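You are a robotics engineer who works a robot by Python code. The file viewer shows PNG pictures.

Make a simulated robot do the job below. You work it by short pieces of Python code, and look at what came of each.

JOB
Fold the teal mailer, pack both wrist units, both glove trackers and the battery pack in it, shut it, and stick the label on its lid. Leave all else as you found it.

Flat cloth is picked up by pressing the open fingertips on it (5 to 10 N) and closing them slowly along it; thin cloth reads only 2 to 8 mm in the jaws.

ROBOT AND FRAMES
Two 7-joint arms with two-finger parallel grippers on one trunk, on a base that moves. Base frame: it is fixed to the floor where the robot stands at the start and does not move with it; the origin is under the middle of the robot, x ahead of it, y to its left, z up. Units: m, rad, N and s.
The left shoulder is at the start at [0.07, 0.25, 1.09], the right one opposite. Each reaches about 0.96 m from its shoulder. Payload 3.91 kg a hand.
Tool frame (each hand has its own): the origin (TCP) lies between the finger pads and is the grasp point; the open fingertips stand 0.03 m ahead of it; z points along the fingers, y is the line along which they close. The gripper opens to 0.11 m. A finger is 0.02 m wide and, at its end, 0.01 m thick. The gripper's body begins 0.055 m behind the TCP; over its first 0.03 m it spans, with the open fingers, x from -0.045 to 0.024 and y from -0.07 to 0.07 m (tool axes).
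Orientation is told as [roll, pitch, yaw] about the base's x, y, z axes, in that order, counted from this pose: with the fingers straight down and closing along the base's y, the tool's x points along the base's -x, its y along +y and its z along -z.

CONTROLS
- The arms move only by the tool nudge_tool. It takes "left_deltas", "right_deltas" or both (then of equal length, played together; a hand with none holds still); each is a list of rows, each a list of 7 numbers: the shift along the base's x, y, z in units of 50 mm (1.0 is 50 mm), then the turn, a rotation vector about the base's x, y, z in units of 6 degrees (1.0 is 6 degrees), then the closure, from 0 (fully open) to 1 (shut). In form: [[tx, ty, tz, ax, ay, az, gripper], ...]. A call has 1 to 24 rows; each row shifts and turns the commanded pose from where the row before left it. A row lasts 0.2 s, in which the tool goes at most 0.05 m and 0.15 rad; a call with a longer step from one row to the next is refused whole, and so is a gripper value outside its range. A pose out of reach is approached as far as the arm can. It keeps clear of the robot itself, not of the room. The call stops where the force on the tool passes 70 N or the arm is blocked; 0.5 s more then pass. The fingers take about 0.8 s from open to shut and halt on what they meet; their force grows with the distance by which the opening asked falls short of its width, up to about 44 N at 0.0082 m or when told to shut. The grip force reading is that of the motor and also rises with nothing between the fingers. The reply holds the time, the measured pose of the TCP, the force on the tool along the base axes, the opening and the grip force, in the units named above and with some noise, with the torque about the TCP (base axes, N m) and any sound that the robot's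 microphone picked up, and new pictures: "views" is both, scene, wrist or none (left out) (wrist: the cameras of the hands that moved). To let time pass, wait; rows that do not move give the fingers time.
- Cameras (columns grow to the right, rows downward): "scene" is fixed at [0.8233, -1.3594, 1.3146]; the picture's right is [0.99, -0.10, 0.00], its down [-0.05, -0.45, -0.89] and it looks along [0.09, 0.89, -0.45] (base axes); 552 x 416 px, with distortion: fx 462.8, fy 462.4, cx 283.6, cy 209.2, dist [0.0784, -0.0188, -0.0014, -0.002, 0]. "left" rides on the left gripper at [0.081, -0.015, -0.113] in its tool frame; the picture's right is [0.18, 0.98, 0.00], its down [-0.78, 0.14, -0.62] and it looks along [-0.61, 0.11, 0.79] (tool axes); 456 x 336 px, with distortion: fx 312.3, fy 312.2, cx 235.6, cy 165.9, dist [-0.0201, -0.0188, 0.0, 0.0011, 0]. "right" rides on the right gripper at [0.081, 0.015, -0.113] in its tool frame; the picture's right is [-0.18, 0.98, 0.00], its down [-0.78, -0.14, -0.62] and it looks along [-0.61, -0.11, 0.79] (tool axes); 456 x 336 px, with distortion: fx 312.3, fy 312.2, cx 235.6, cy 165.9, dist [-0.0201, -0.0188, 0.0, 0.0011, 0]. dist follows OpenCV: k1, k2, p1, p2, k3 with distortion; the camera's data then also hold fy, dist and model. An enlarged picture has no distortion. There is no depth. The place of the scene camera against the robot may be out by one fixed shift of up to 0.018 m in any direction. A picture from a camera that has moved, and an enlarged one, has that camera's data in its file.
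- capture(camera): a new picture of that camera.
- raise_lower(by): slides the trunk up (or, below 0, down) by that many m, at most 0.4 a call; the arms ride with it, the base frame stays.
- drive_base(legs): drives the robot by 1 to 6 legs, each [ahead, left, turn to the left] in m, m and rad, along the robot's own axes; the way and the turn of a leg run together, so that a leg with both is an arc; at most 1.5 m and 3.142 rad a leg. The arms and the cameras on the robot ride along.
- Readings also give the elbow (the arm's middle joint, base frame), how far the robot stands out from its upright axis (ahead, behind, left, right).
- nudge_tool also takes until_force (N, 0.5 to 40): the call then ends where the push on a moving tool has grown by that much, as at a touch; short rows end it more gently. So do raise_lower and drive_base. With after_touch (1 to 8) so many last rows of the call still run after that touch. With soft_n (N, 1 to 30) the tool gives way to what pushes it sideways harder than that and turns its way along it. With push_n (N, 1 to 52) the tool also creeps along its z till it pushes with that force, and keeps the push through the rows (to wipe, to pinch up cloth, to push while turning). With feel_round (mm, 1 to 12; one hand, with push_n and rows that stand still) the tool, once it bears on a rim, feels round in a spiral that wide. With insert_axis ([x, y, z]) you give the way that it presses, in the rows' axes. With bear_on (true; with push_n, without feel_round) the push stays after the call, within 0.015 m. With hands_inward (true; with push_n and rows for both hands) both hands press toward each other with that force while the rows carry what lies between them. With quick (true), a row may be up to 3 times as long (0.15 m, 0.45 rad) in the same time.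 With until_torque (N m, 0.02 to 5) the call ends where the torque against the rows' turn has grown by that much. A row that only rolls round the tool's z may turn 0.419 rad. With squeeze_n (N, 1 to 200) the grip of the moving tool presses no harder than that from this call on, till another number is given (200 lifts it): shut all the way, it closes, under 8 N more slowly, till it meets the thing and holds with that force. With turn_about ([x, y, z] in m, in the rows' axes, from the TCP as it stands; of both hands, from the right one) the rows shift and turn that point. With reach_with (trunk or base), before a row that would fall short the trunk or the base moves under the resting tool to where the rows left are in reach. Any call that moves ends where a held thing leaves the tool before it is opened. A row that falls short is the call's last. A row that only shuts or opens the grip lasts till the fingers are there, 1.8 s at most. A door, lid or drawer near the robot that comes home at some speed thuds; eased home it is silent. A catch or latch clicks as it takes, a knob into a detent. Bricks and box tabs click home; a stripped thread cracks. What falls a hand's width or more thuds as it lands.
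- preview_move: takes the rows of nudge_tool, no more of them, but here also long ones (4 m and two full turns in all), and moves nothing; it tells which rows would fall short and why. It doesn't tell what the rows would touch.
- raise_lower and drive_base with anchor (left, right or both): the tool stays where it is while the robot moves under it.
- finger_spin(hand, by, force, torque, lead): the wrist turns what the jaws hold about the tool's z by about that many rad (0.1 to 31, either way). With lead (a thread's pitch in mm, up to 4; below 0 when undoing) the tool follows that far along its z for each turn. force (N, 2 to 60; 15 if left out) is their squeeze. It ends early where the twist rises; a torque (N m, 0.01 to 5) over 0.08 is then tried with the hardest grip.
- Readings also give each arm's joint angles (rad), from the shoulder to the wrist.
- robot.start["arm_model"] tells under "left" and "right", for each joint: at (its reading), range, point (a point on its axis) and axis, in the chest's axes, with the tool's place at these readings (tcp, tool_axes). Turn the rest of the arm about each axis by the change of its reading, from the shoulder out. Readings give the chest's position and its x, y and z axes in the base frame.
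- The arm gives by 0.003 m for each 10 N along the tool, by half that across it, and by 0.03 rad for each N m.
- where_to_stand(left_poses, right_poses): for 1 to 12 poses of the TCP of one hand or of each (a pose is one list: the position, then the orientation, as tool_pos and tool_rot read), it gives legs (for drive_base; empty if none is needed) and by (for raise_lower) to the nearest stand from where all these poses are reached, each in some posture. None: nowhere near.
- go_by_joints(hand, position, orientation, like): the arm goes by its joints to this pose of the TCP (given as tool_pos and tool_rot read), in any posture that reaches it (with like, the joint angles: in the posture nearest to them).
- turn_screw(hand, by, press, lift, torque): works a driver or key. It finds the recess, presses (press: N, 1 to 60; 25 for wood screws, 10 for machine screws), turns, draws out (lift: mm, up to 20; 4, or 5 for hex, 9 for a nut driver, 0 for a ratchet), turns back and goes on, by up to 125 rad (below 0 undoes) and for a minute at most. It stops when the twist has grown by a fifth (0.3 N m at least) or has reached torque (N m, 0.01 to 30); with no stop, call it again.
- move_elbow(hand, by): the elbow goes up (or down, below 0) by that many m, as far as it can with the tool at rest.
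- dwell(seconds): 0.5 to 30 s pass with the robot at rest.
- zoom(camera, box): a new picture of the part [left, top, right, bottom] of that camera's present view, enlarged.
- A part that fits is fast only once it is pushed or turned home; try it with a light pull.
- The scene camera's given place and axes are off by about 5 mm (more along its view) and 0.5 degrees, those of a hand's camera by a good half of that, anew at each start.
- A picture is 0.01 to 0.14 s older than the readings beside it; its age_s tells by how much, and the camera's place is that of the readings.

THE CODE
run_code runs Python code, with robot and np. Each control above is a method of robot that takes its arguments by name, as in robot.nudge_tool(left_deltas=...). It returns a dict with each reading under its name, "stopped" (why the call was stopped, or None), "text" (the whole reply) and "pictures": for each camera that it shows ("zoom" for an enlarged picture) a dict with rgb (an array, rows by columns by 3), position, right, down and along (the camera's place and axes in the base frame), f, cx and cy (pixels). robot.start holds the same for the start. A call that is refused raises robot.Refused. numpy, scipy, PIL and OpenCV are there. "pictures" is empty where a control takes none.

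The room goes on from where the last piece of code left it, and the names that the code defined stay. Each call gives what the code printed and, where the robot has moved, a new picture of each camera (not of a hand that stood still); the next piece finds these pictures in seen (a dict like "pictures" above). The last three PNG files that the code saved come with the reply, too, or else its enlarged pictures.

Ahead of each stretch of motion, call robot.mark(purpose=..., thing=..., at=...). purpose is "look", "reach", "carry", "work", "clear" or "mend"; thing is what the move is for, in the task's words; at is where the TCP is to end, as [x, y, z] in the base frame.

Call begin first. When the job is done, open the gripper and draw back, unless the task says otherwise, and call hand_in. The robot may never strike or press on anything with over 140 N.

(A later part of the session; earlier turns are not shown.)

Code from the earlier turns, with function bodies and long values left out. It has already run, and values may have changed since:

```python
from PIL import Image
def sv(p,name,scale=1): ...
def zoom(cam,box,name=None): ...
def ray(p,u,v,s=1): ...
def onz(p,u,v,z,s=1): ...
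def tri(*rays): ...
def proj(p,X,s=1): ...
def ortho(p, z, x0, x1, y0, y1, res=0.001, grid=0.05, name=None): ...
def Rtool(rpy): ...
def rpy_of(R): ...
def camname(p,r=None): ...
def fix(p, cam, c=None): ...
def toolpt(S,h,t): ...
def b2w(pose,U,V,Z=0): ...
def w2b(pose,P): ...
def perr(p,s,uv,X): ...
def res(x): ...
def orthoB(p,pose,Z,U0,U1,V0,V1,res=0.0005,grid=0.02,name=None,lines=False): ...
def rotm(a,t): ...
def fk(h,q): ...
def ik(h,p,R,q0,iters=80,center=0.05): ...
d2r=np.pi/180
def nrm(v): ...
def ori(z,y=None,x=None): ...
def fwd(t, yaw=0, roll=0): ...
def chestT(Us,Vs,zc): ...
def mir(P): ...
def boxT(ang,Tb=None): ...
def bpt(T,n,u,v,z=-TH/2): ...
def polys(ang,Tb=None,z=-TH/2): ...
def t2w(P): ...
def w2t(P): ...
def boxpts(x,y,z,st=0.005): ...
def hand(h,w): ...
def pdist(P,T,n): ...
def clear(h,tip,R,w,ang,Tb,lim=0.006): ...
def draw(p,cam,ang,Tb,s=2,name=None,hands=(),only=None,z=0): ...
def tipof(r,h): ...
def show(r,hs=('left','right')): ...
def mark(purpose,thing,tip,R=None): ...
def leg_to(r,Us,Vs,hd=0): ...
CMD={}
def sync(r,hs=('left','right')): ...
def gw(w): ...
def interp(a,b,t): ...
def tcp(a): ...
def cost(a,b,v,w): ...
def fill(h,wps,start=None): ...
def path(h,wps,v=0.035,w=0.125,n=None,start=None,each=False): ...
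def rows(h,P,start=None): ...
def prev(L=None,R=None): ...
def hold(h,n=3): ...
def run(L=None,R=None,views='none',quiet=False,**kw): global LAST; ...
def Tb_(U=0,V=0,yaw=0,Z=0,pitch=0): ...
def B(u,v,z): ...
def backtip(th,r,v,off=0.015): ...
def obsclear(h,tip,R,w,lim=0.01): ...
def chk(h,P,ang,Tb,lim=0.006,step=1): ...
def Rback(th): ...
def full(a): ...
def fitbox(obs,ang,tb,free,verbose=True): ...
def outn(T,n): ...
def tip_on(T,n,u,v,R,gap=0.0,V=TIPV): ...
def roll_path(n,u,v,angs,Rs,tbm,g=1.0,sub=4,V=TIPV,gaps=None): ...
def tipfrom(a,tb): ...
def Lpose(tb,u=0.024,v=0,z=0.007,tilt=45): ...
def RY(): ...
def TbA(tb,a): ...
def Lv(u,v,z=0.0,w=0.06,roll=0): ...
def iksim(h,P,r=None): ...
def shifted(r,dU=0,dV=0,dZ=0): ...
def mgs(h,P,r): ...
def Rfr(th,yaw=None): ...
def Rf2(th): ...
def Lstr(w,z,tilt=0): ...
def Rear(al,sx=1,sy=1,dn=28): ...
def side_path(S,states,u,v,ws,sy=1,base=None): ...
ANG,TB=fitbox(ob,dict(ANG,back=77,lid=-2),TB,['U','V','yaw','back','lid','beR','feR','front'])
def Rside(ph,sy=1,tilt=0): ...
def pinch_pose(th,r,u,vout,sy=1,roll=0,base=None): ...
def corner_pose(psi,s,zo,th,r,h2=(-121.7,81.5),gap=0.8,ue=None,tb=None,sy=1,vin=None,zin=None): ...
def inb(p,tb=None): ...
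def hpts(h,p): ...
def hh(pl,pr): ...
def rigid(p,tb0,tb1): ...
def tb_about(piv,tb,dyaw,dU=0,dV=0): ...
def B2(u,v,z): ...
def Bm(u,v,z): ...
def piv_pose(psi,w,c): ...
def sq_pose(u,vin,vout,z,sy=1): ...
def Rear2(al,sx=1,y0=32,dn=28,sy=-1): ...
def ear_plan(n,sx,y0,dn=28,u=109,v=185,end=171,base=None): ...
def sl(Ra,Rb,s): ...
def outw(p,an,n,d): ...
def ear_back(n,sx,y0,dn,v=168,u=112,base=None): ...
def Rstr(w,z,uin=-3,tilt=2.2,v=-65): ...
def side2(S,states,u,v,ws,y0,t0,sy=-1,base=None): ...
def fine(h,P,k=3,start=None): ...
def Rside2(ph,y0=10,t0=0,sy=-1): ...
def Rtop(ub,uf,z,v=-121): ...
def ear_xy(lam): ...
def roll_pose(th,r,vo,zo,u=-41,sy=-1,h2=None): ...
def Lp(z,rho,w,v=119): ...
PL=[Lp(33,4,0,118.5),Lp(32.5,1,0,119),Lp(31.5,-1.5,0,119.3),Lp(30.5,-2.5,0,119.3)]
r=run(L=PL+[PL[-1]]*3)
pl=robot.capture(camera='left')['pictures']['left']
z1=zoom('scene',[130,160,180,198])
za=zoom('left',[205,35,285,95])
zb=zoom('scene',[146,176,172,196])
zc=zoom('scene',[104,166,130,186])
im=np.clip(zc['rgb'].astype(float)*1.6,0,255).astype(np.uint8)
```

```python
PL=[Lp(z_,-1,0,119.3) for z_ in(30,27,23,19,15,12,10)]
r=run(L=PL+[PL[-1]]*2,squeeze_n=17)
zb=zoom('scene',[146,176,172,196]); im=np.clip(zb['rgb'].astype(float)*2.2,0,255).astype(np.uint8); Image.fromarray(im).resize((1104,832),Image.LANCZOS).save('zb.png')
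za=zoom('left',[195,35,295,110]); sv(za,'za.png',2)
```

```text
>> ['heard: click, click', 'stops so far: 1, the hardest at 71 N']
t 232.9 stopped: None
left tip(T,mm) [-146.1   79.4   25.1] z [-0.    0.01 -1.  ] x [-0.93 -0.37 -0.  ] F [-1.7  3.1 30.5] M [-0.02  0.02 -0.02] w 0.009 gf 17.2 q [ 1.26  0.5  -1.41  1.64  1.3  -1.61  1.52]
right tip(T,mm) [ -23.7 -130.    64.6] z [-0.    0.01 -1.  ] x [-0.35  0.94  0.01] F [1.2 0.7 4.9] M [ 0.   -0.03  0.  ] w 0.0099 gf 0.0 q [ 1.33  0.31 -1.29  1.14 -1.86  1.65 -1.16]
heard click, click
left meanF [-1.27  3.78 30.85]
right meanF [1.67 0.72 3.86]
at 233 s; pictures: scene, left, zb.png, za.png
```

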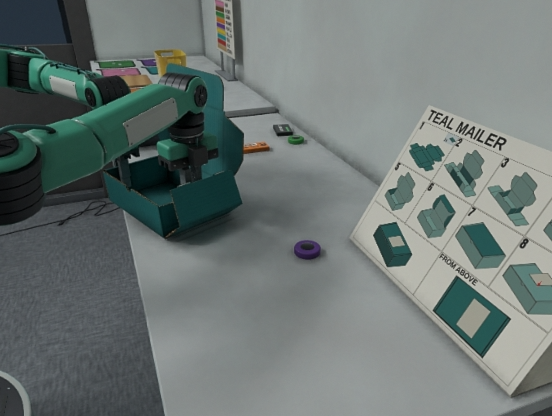

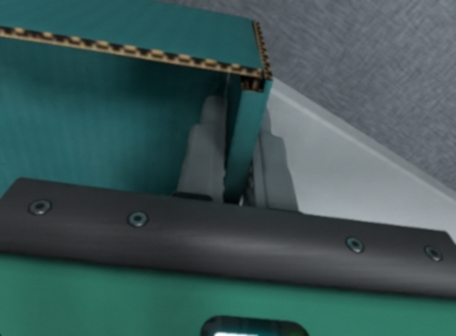

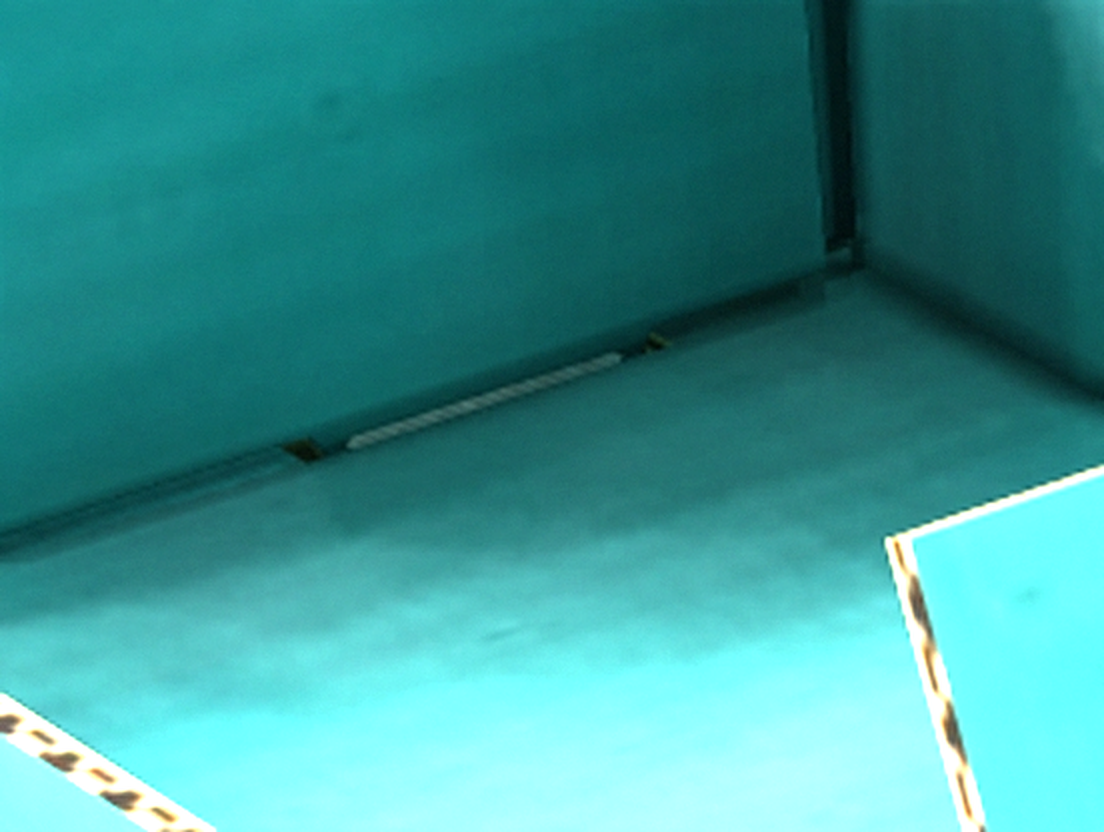

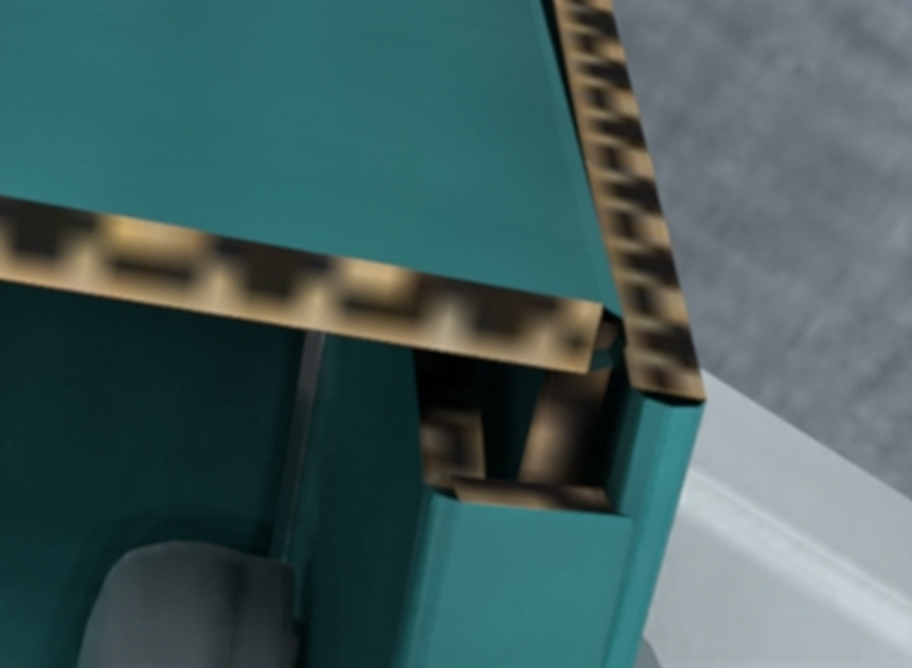

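```python
ANG.update(owL=90,stL=90,iwL=90,feL=90,beL=90,back=84,front=85,lid=-1)
pr=robot.capture(camera='right')['pictures']['right']; z1=zoom('scene',[100,100,280,260]); sv(z1,'z1.png',2); sv(pr,'r.png',2)
TB3=[-0.03,0.015,0,0]
def Vpose(ow,dbl,rho,tb,cam=-1,u=-41,gap_i=4,gap_o=0,lo=58,a1=None,sy=1,r=42):
    a1=dbl*0.35 if a1 is None else a1
    d=lambda a:np.array([np.cos(a*d2r),np.sin(a*d2r)])   # (outward, up) for angle from flat
    no=lambda a:np.array([np.sin(a*d2r),-np.cos(a*d2r)])
    h0=np.array([123,-1.25]);Po=h0+lo*d(ow)+(1.25+gap_o)*no(ow)
    h2=h0+76*d(ow)+7*d(ow+a1)
    y=np.array([-np.cos(rho*d2r),np.sin(rho*d2r)]); n=no(ow+dbl)
    w=((h2-Po)@n+1.25+gap_i)/(y@n); Pi=Po+w*y; c=(Po+Pi)/2
    M=Tb_(*tb);R=M[:3,:3]@fwd(0,0,rho*sy)
    if cam>0: R=R@rotm([0,0,1],np.pi)
    return ((M@[u/1e3,-sy*c[0]/1e3,c[1]/1e3,1])[:3]-0.002*R[:,2],R,gw(w/1e3)),(Pi-h2)@d(ow+dbl)
sync(r,['right'])
for cam in(-1,1):
  for rho0 in(75,62):
    W=[Vpose(o,72,rh,TB3,cam)[0] for o,rh in[(42,rho0),(58,rho0*.66+13),(74,rho0*.33+27),(90,40)]]
    pre=(W[0][0]-0.04*W[0][1][:,2],W[0][1],W[0][2])
    Ra=CMD['right'][1];mid=rotm([0,0,1],(45 if cam<0 else -45)*d2r)@Ra
    P=path('right',[(CMD['right'][0]+[0,0,0.08],None,None),(pre[0]+[0,0,0.06],mid,None),pre]+W+[(W[-1][0]-[0,0.01,0.05],sl(W[-1][1],Vpose(90,72,0.1,TB3,cam)[0][1],1),None)],v=0.04)
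    m=mgs('right',P,r);print(cam,rho0,m[0].round(2),m[1],m[2],[(round((1-p[2])*110),round(Vpose(o,72,rh,TB3,cam)[1])) for p,(o,rh) in zip(W,[(42,rho0),(58,rho0*.66+13),(74,rho0*.33+27),(90,40)])])
```

```text
-1 75 [0.33 0.3  0.31 0.33 0.34 0.35 0.35 0.36 0.42 0.51 0.6  0.68 0.75 0.72 0.6  0.47 0.34 0.22 0.11 0.08 0.15 0.24 0.33 0.41 0.5  0.57 0.63 0.65 0.6
 0.56 0.52] [ 1.41  0.33 -1.55  1.29 -1.71  1.49 -2.2 ] 1.14 [(110, 159), (110, 111), (89, 73), (72, 55)]
-1 62 [ 0.33  0.3   0.36  0.42  0.48  0.54  0.59  0.65  0.72  0.78  0.65  0.5   0.33  0.16  0.   -0.04 -0.08 -0.11 -0.1  -0.06 -0.02  0.03  0.13  0.23
  0.33  0.41  0.5   0.57  0.6   0.6   0.55  0.5   0.52  0.57  0.59  0.56  0.53  0.49  0.46] [ 1.35  0.33 -1.46  1.29 -1.78  1.55 -2.21] 1.09 [(0, -399), (110, 384), (110, 102), (72, 55)]
1 75 [0.33 0.3  0.31 0.32 0.33 0.34 0.35 0.36 0.38 0.41 0.43 0.46 0.49 0.52 0.55 0.59 0.63 0.67 0.72 0.77 0.82 0.88 0.95 0.99 1.02 1.04 1.04 0.98 0.93
 0.88 0.84 0.8  0.76 0.69] [ 1.58  0.31 -1.84  1.29 -1.49  1.32  0.95] 0.97 [(110, 159), (110, 111), (89, 73), (72, 55)]
1 62 [0.33 0.3  0.36 0.42 0.47 0.53 0.58 0.64 0.66 0.67 0.67 0.67 0.67 0.66 0.66 0.66 0.65 0.65 0.65 0.65 0.65 0.71 0.81 0.86 0.9  0.93 0.96 0.97 0.98
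 0.98 0.97 0.94 0.95 0.95 0.95 0.94 0.91 0.86 0.81 0.75 0.69 0.63] [ 1.51  0.32 -1.74  1.29 -1.57  1.38  0.95] 1.03 [(0, -399), (110, 384), (110, 102), (72, 55)]
at 233 s; pictures: z1.png, r.png
```

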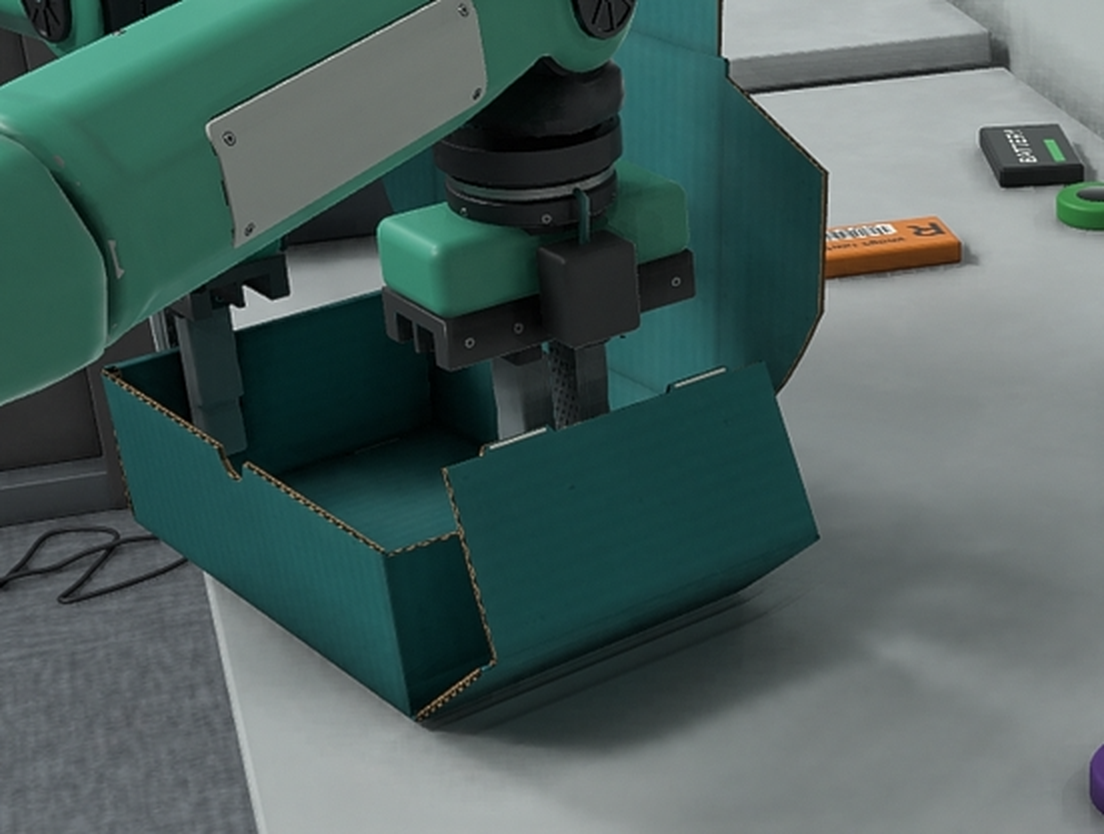

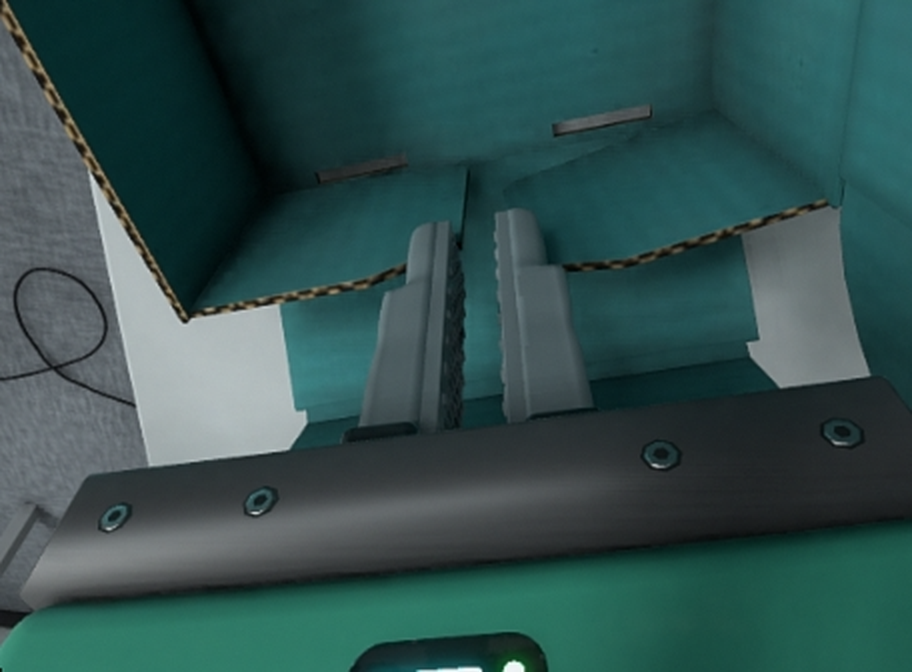

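```python
obs=[('right',pr,2,(186,319),'front',-154.5,-120,-0.00125),('right',pr,2,(468,170),'feR',-86.5,-195,0),
('right',pr,2,(362,169),'base',-42,-116),('right',pr,2,(602,121),'base',42,-116),('right',pr,2,(503,190),'beR',86.5,-195,-0.00125),('right',pr,2,(836,202),'back',154.5,-120,-0.00125),
('scene',z1,2,(417,720),'owR',-80.6,-123,-0.0025),('scene',z1,2,(389,554),'front',-154.5,-120,-0.00125),('scene',z1,2,(104,372),'front',-154.5,120,-0.00125),('scene',z1,2,(828,173),'lfR',279.5,-178.4,-0.00125),
('scene',z1,2,(481,674),'owR',-80.6,-199,-0.0025),('scene',z1,2,(819,538),'owR',80.6,-199,-0.0025),('scene',z1,2,(446,468),'iwR',-73.5,-278.5,-0.00125),('scene',z1,2,(765,362),'iwR',73.5,-278.5,-0.00125)]
a,t=fitbox(obs,dict(ANG,owR=36),TB,['U','V','yaw','back','lid','front','feR','beR','owR','iwR'])
TB[:]=[t[0],t[1],t[2],0]; ANG.update(owR=a['owR'],iwR=a['iwR'],beR=a['beR'],feR=a['feR'])
Lm=tipof(r,'left'); print(inb(Lm[0]))
L0=(Lm[0]+[0,0,-0.002],Lm[1],1.0)
def tb_lerp(a_,b_,s): return [a_[i]+(b_[i]-a_[i])*s for i in range(4)]
ss=[0.04,0.14,0.28,0.43,0.58,0.73,0.87,0.96,1]
PL=[interp(CMD['left'],L0,0.5),L0,L0,L0]+[rigid(L0,TB,tb_lerp(TB,TB3,s)) for s in ss]
PL+=[(PL[-1][0]+[0,0,-0.003],PL[-1][1],1.0),(PL[-1][0]+[0,0,-0.006],PL[-1][1],1.0)]
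tbs=[TB]*4+[tb_lerp(TB,TB3,s) for s in ss]
print(mgs('left',PL,r)[0].min())
W0,r_=Vpose(38,72,86,TB3,1,lo=62,gap_o=4); print(inb(W0[0],TB3),(1-W0[2])*110,r_)
pre=(W0[0]-0.04*W0[1][:,2],W0[1],gw(0.1))
Ra=CMD['right'][1]; c0=CMD['right'][0]
Rm=lambda s:fwd(0,0,0)*0+rotm([1,0,0],86*np.clip((s-0.25)/0.75,0,1)**1.3*d2r)@rotm([0,0,1],-(90+TB[2])*min(1,s/0.85)*d2r)@Ra
wr=[(c0+[0,0,0.03],Ra,None),(c0+[0,0,0.075],Rm(0.03),gw(0.012)),(np.array([-0.03,-0.15,0.165]),Rm(0.2),gw(0.03)),(np.array([-0.05,-0.20,0.165]),Rm(0.45),gw(0.06)),(np.array([-0.066,-0.225,0.13]),Rm(0.7),gw(0.085)),(pre[0]+[0,-0.012,0.015],Rm(0.9),gw(0.1)),pre]
PR=path('right',wr,v=0.035,w=0.125)
print(len(PR),mgs('right',PR,r)[0].round(2))
for i,p in enumerate(PR):
    tb=tbs[min(i,len(tbs)-1)]; o=clear('right',p[0],p[1],(1-p[2])*.11,dict(ANG,owR=40),Tb_(*tb),0.012)+obsclear('right',p[0],p[1],(1-p[2])*.11,0.02)
    if o: print(i,np.round(p[0]*1e3),o)
print(min(hh(PL[min(i,len(PL)-1)],p) for i,p in enumerate(PR)))
```

```text
{'U': -0.0661, 'V': -0.0174, 'yaw': 22.0, 'back': 86.2, 'lid': -1.7, 'front': 88.8, 'feR': 88.0, 'beR': 82.8, 'owR': 38.5, 'iwR': 46.1} res mm [ 0.2  0.9 -0.   0.  -0.6 -0.2  0.1 -0.8 -0.   0.   0.1  0.7 -0.8  1.1 -1.3 -1.5  0.5  0.1 -0.  -0.3  1.4  0.2  0.3  0.4  0.4 -0.3 -0.4 -1. ]
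[-37.9 119.7  25.1]
0.42
[ -41.  -174.3   72.8] 79.97911725089189 62.769747514942345
24 [0.34 0.32 0.32 0.33 0.34 0.36 0.39 0.43 0.46 0.5  0.54 0.57 0.61 0.64 0.68 0.73 0.78 0.79 0.8  0.81 0.82 0.83 0.79 0.74]
0.08921102790991932
at 233 s; pictures: none, as the robot has not moved
```

```python
mark('reach','right side wall of the mailer',PR[-1][0],PR[-1][1])
r=run(L=PL,R=PR,squeeze_n=200)
pr=robot.capture(camera='right')['pictures']['right']; pl=robot.capture(camera='left')['pictures']['left']
z1=zoom('scene',[100,100,280,260]); sv(z1,'z1.png',2); sv(pr,'r.png',2); sv(pl,'l.png',2)
```

```text
>> ['stops so far: 1, the hardest at 71 N']
t 238.7 stopped: None
left tip(T,mm) [-66.9 134.6  25. ] z [ 0.    0.01 -1.  ] x [-1.  0. -0.] F [-4.1 -0.5 17. ] M [-0.08  0.05 -0.12] w 0.0086 gf 43.7 q [ 1.32  0.51 -1.43  1.39  1.34 -1.55  0.89]
right tip(T,mm) [ -70.6 -197.7   74. ] z [-0.    1.   -0.06] x [1. 0. 0.] F [0.2 0.1 0.2] M [-0.02  0.03  0.  ] w 0.1001 gf 0.1 q [ 0.71  0.52 -0.52  1.1  -0.93  1.43  0.04]
at 239 s; pictures: scene, right, left, z1.png, r.png, l.png
```

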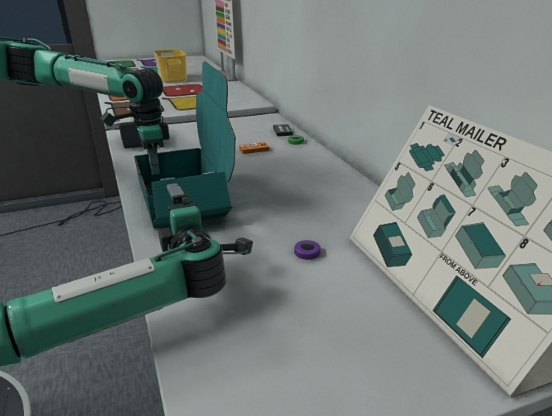

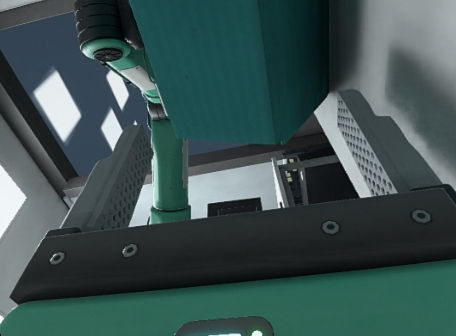

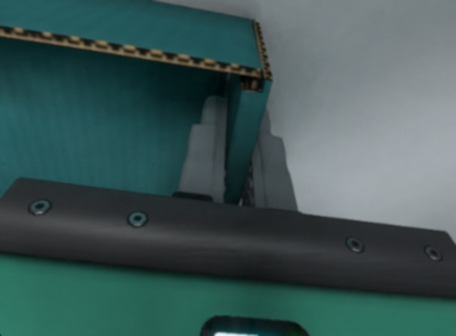

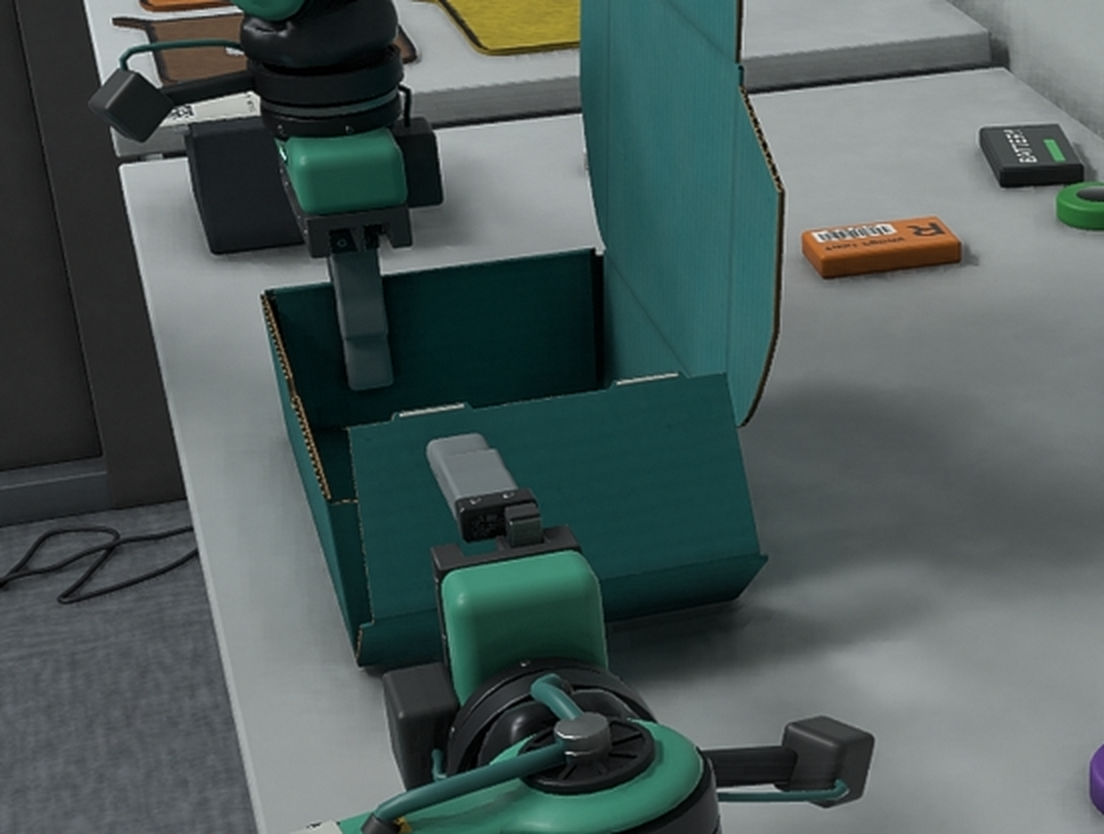

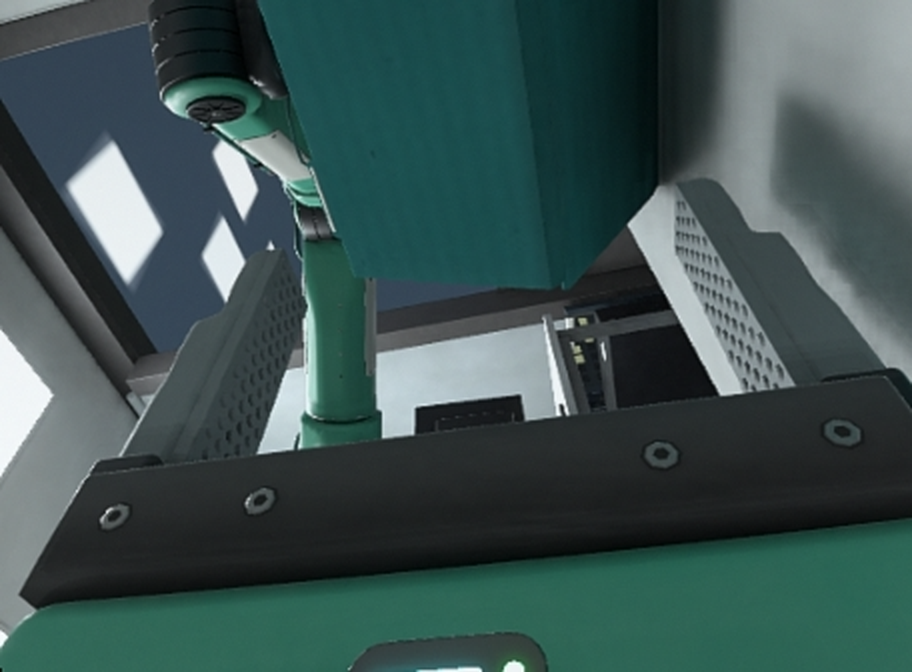

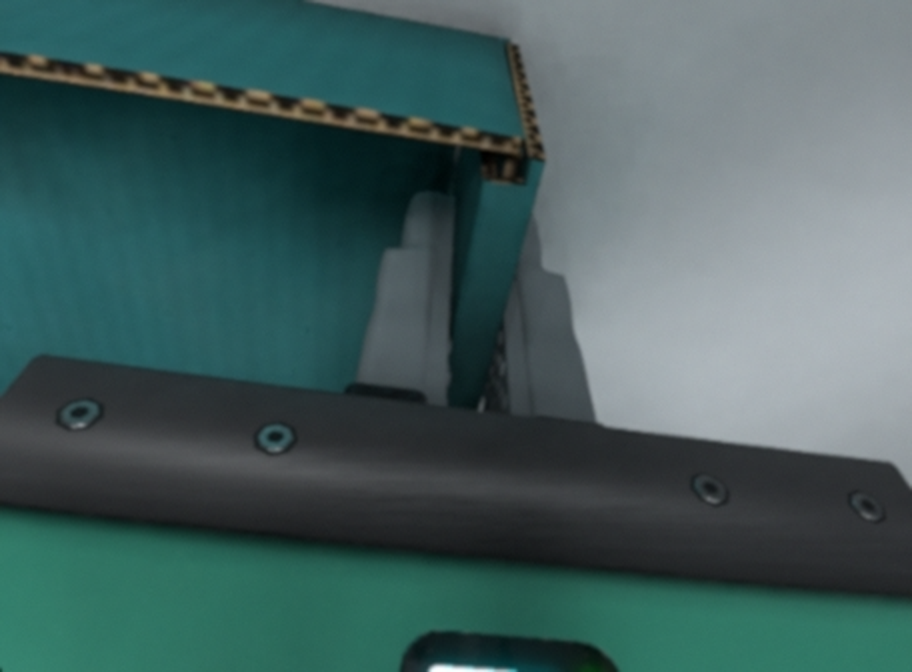

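```python
obs=[('right',pr,2,(354,275),'iwR',-73.5,-278.5,-0.0025),('right',pr,2,(565,289),'owR',-80.6,-199,-0.0025),('right',pr,2,(658,186),'owR',-80.6,-123,-0.0025),
('left',pl,2,(510,41),'owL',-80.6,123,0),('left',pl,2,(544,160),'owL',-80.6,199,-0.0025),('left',pl,2,(522,149),'front',-154.5,120,-0.00125),
('scene',z1,2,(329,500),'front',-154.5,-120,-0.00125),('scene',z1,2,(358,665),'owR',-80.6,-123,-0.0025),('scene',z1,2,(782,191),'lfR',279.5,-178.4,-0.00125),('scene',z1,2,(777,336),'lfR',222,-178.4,-0.00125),
('scene',z1,2,(767,555),'owR',80.6,-199,-0.0025),('scene',z1,2,(349,428),'iwR',-73.5,-278.5,-0.00125),('scene',z1,2,(725,374),'iwR',73.5,-278.5,-0.00125),('scene',z1,2,(605,248),'back',154.5,116,0)]
a,t=fitbox(obs,dict(ANG,owR=40),TB3,['U','V','yaw','back','lid','front','owR','iwR'])
TB[:]=[t[0],t[1],t[2],0]; ANG.update(owR=a['owR'],iwR=a['iwR'],back=a['back'],front=a['front'],lid=a['lid'])
draw(pr,'right',a,Tb_(*t),2,'d2.png',z=-0.0025,only=['owR','stR','iwR'])
dbl=ANG['stR']+ANG['iwR']; o0=ANG['owR']
sync(r,['right'])
seq=[(o0,86,62,3,4),(o0+5,83,62,0,3),(54,75,61,0,2),(66,63,60,0,1),(78,51,59,0,0),(88,41,58,0,0)]
W=[]
for o,rh,lo,go,gi in seq:
    p,r_=Vpose(o,dbl+(o-o0)*0.06,rh,TB,1,lo=lo,gap_o=go,gap_i=gi); W.append(p); print(inb(p[0]),round((1-p[2])*110,1),round(r_,1),clear('right',p[0],p[1],(1-p[2])*.11,dict(ANG,owR=o),Tb_(*TB),0.01))
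def roll_poseR(th,r,vo,zo,h2,u=-41):
    p=roll_pose(th,r,vo,zo,u,1,h2); return (p[0],p[1]@rotm([0,0,1],np.pi),p[2])
W2=[roll_poseR(-5,48,125.6,55,(119,80.5)),roll_poseR(10,47,125.2,50,(118.5,80)),roll_poseR(26,47,125,45,(118,79.5))]
for p in W2: print(inb(p[0]),round((1-p[2])*110,1),np.round(p[1][:,2],2))
PR=path('right',W[:1],v=0.022)
PR+=path('right',W[1:],v=0.016,w=0.1,start=PR[-1]); PR+=path('right',W2,v=0.009,w=0.08,start=PR[-1])
print(len(PR),mgs('right',PR,r)[0].min(),min(hh(CMD['left'],p) for p in PR))
```

```text
{'U': -0.0282, 'V': 0.0139, 'yaw': -0.1, 'back': 85.9, 'lid': -0.3, 'front': 87.9, 'owR': 39.7, 'iwR': 47.9} res mm [-0.1 -0.1  2.1  0.6  2.5  0.6  0.1 -0.6  1.6  1.   1.   0.   0.1 -0.1  0.4  1.2 -0.1  0.9  0.3 -0.4  0.9  1.3  0.  -1.2 -0.1 -2.  -0.   3.2]
[ -41.  -173.    70.4] 70.7 54.1 ['tip+/owR:4', 'tip-/iwR:6']
[ -41.  -166.1   72.9] 63.0 48.9 ['tip+/owR:1', 'tip+/stR:8', 'tip-/iwR:5']
[ -41.  -154.3   75.9] 58.1 43.5 ['tip+/owR:1', 'tip+/stR:9', 'tip-/iwR:3']
[ -41.  -137.5   79.2] 56.6 41.7 ['tip+/owR:1', 'tip+/stR:10', 'tip-/iwR:2']
[ -41.  -120.7   78.9] 55.2 40.2 ['tip+/owR:1', 'tip-/iwR:0']
[ -41.  -106.3   76.7] 56.4 41.0 ['tip+/feR:5', 'tip+/owR:1', 'tip-/iwR:-0']
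[-41.  -99.5  72.4] 62.5 [ 0.    0.49 -0.87]
[-41.  -99.5  63.6] 58.0 [ 0.    0.4  -0.92]
[ -41.  -100.7   54.6] 52.0 [ 0.    0.29 -0.96]
16 0.61 0.12898044007414622
at 239 s; pictures: d2.png
```

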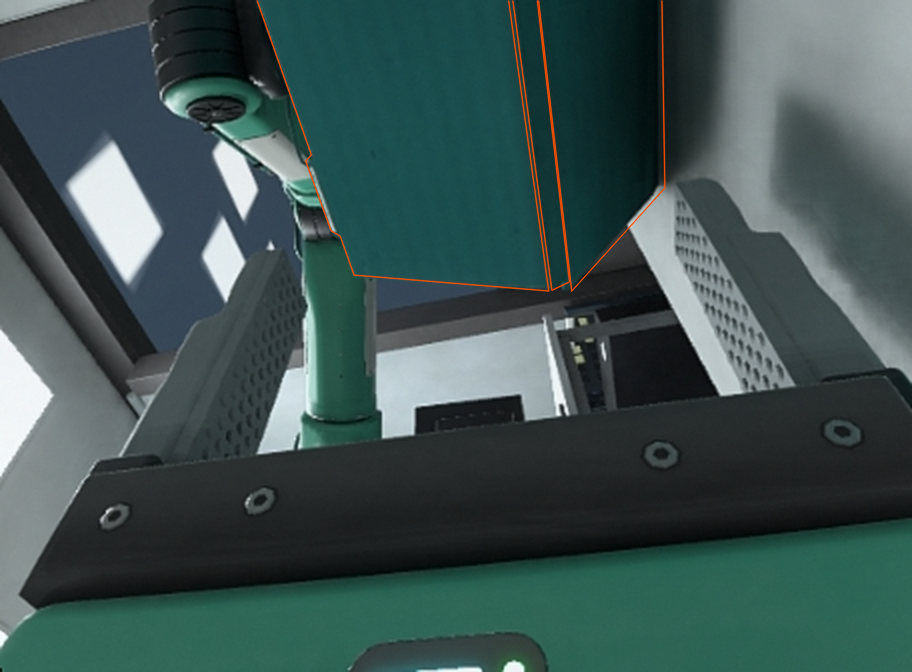

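```python
seq=[(o0,86,62,3,4.5),(o0+5,83,62,0,4.6),(54,75,61,0,4.6),(66,63,60,0,3.9),(78,51,59,0,3.3),(88,41,58,0,2.5)]
W=[Vpose(o,dbl+(o-o0)*0.06,rh,TB,1,lo=lo,gap_o=go,gap_i=gi)[0] for o,rh,lo,go,gi in seq]
print([round((1-p[2])*110,1) for p in W])
PR=path('right',W[:1],v=0.022)
PR+=path('right',W[1:],v=0.016,w=0.1,start=PR[-1]); PR+=path('right',W2,v=0.009,w=0.08,start=PR[-1])
mark('work','right side wall of the mailer',PR[-1][0],PR[-1][1])
r=run(R=PR,squeeze_n=17)
pr=robot.capture(camera='right')['pictures']['right']
z1=zoom('scene',[110,130,250,250]); sv(z1,'z1.png',2); sv(pr,'r.png',2)
```

```text
[72.3, 67.5, 64.8, 63.8, 63.2, 62.4]
  >> ['stops so far: 1, the hardest at 71 N']
t 243.0 stopped: None
left tip(T,mm) [-66.8 134.5  25. ] z [ 0.    0.01 -1.  ] x [-1. -0. -0.] F [-1.7  0.6 17. ] M [-0.11  0.42 -0.09] w 0.0086 gf 44.6 q [ 1.32  0.51 -1.43  1.39  1.34 -1.55  0.89]
right tip(T,mm) [-69.3 -89.1  54. ] z [ 0.    0.29 -0.96] x [ 1.   -0.01  0.  ] F [ 0.6 -0.7  0.8] M [ 0.04  0.01 -0.02] w 0.0523 gf 0.1 q [ 1.2   0.41 -1.18  1.37 -1.77  1.5   0.85]
at 243 s; pictures: scene, right, z1.png, r.png
```

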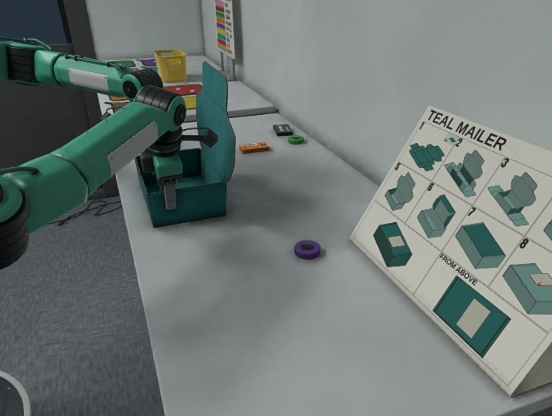

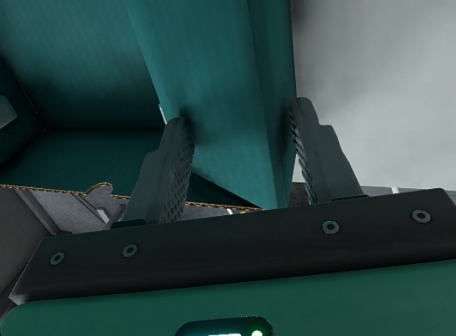

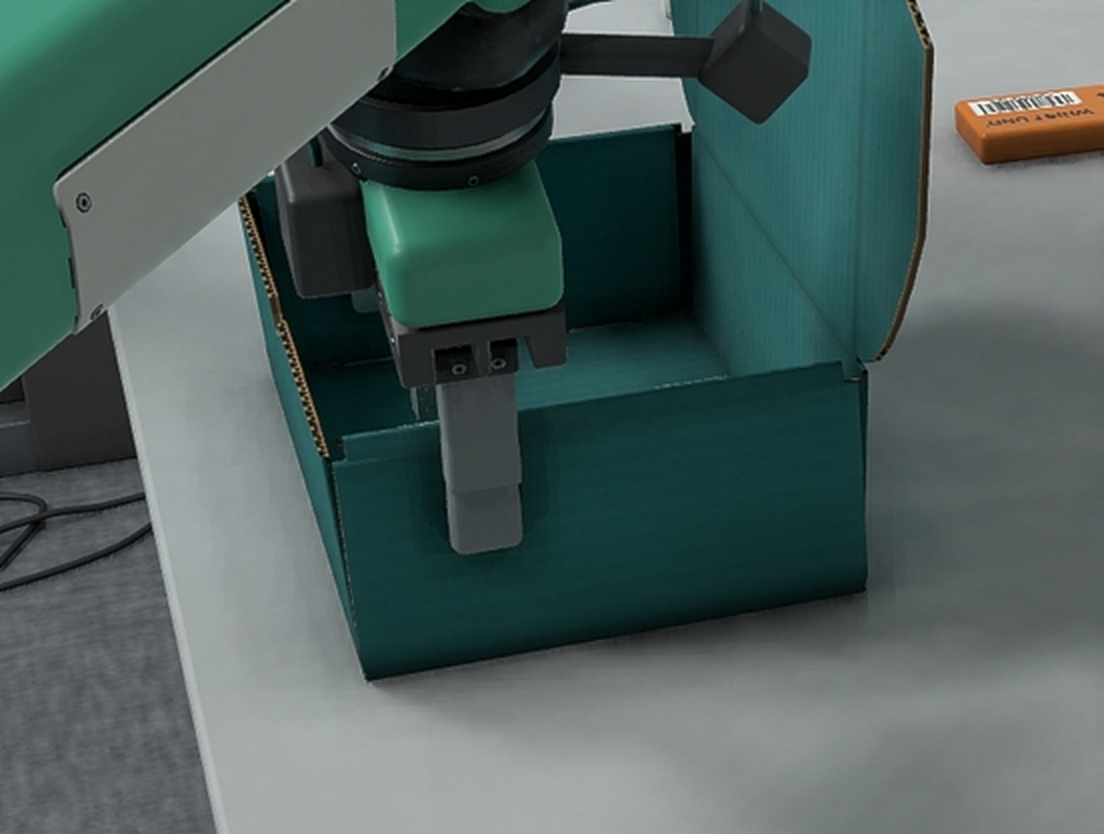

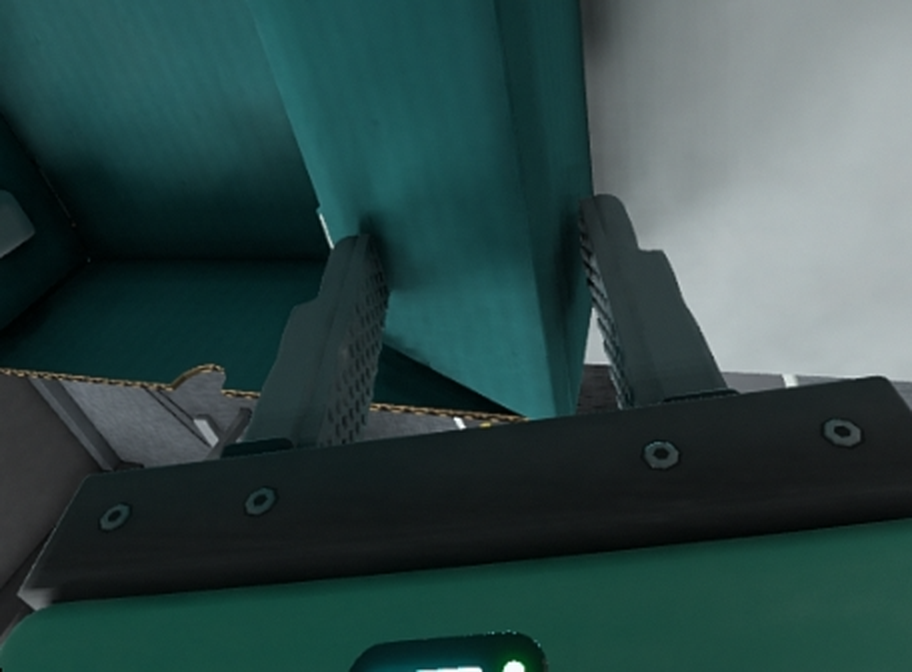

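```python
sync(r,['right'])
W3=[roll_poseR(42,48,125,39,(117.5,79)),roll_poseR(56,49,125,33,(117,78.5)),roll_poseR(68,51,124.8,28.5,(117,78)),roll_poseR(78,52,124.6,26,(116.5,77.5)),roll_poseR(86,53,124.3,24.5,(116.3,77))]
def Rp_(z,rho,w,v=119.4): return (Bm(-41,-v,z),RY()@fwd(0,0,rho)@rotm([0,0,1],np.pi),gw(w/1e3))
PR=path('right',W3,v=0.007,w=0.08,each=True)+[Rp_(26.5,0,8),Rp_(26.5,0,0)]
for p in PR: print(inb(p[0]),round((1-p[2])*110,1))
mark('work','right inner wall of the mailer',PR[-1][0],PR[-1][1])
r=run(R=PR+[PR[-1]]*2)
pr=robot.capture(camera='right')['pictures']['right']; sv(pr,'r.png',2)
z1=zoom('scene',[140,170,240,245]); sv(z1,'z1.png',2)
```

```text
[ -41.  -103.2   49.8] 48.4
[ -41.  -103.4   45.6] 44.9
[ -41.  -105.3   41.8] 40.9
[ -41.  -107.1   38. ] 36.9
[ -41. -109.   35.] 32.5
[ -41. -111.   32.] 28.2
[ -41.  -114.6   28.6] 20.2
[ -41.  -117.8   26.6] 12.9
[ -41.  -119.4   26.5] 8.0
[ -41.  -119.4   26.5] 0.0
  >> ['stops so far: 1, the hardest at 71 N']
t 246.2 stopped: None
left tip(T,mm) [-66.7 134.5  25. ] z [ 0.    0.01 -1.  ] x [-1.  0. -0.] F [-4.   0.4 18.2] M [-0.07 -0.18 -0.02] w 0.0086 gf 43.8 q [ 1.32  0.51 -1.43  1.39  1.34 -1.55  0.89]
right tip(T,mm) [ -68.8 -103.4   26.4] z [ 0. -0. -1.] x [ 1. -0.  0.] F [1.  1.7 0.3] M [ 0.09 -0.02 -0.01] w 0.0128 gf 13.1 q [ 1.26  0.34 -1.32  1.31 -1.9   1.62  0.91]
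left meanF [-2.77 -0.51 16.95]
right meanF [0.2  2.91 2.55]
at 247 s; pictures: scene, right, r.png, z1.png
```

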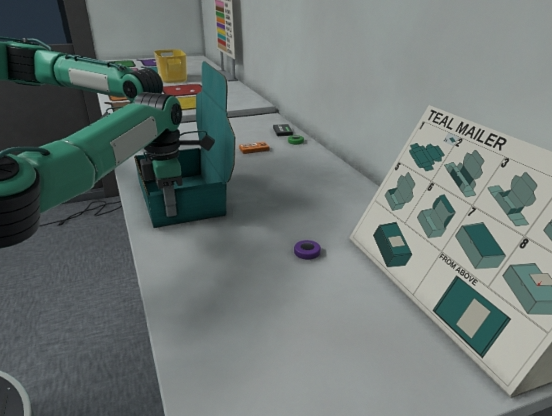

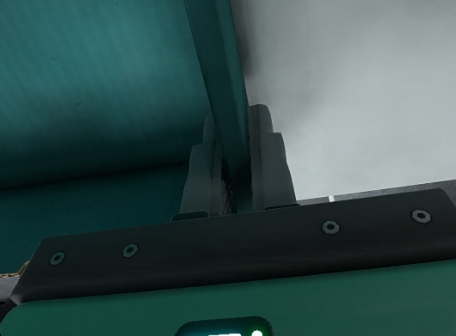

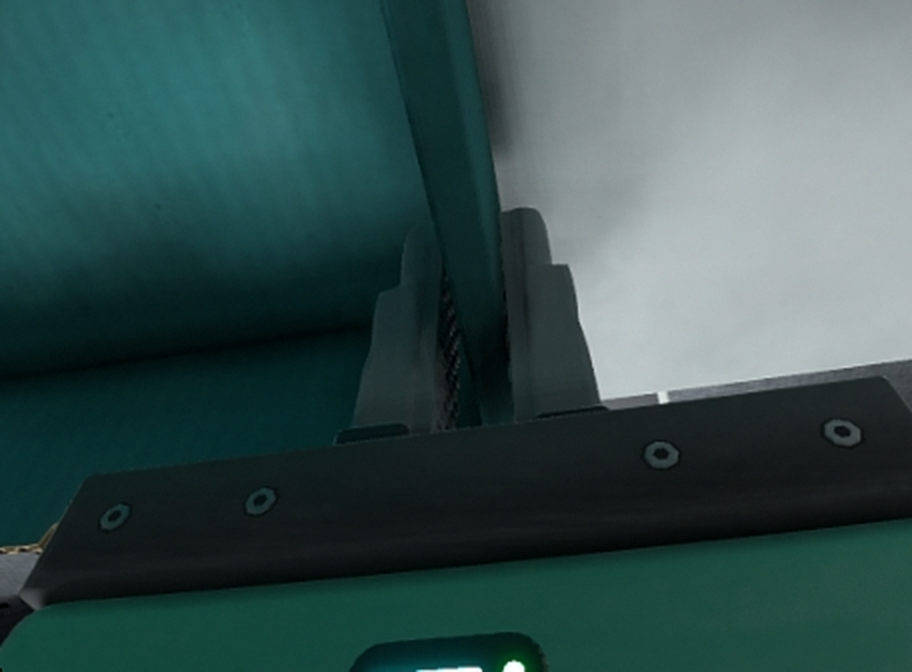

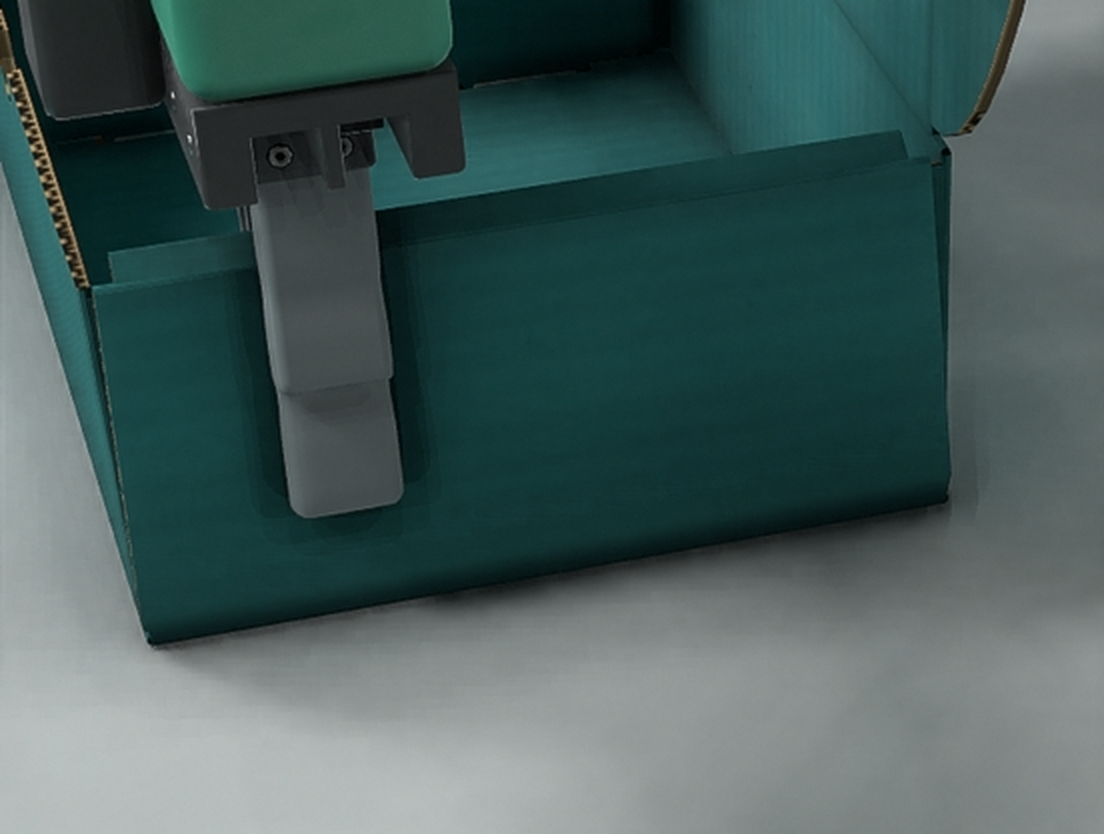

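```python
PR=[Rp_(26.5,2,0,118.3),Rp_(27,5,0,118.3),Rp_(27,6,0,118.5),Rp_(26.5,3,0,119),Rp_(26,0,0,119.2),Rp_(25.5,-1.5,0,119.2)]
r=run(R=PR,squeeze_n=200)
if r['right_gripper_width']<0.0098 and 'heard' not in r:
    PR=[Rp_(z_,-1,0,119.2) for z_ in(24,20,16,12,9,7,6)]
    r=run(R=PR+[PR[-1]],squeeze_n=17)
z1=zoom('scene',[140,170,240,245]); sv(z1,'z1.png',2)
```

```text
>> ['stops so far: 1, the hardest at 71 N']
t 249.1 stopped: None
left tip(T,mm) [-66.5 134.8  25. ] z [ 0.    0.01 -1.  ] x [-1. -0. -0.] F [-1.2  2.5 17.3] M [-0.19  0.13 -0.02] w 0.0086 gf 44.6 q [ 1.32  0.51 -1.43  1.39  1.34 -1.55  0.89]
right tip(T,mm) [ -68.7 -105.5   26.5] z [-0.   -0.01 -1.  ] x [ 1.  0. -0.] F [-0.3 -8.   1.7] M [ 0.59 -0.17  0.02] w 0.0082 gf 43.7 q [ 1.26  0.33 -1.33  1.3  -1.9   1.63  0.91]
  >> ['stops so far: 1, the hardest at 71 N']
t 250.8 stopped: None
left tip(T,mm) [-66.6 134.9  25. ] z [ 0.    0.01 -1.  ] x [-1. -0. -0.] F [ 0.3  0.5 14.6] M [ 0.03 -0.31  0.07] w 0.0086 gf 44.2 q [ 1.32  0.5  -1.43  1.38  1.34 -1.55  0.89]
right tip(T,mm) [ -67.1 -106.    20.4] z [ 0.   -0.01 -1.  ] x [ 1. -0.  0.] F [-0.9 -8.7 26. ] M [0.3  0.01 0.02] w 0.0091 gf 18.6 q [ 1.25  0.33 -1.33  1.29 -1.9   1.61  0.9 ]
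at 251 s; pictures: scene, right, z1.png
```

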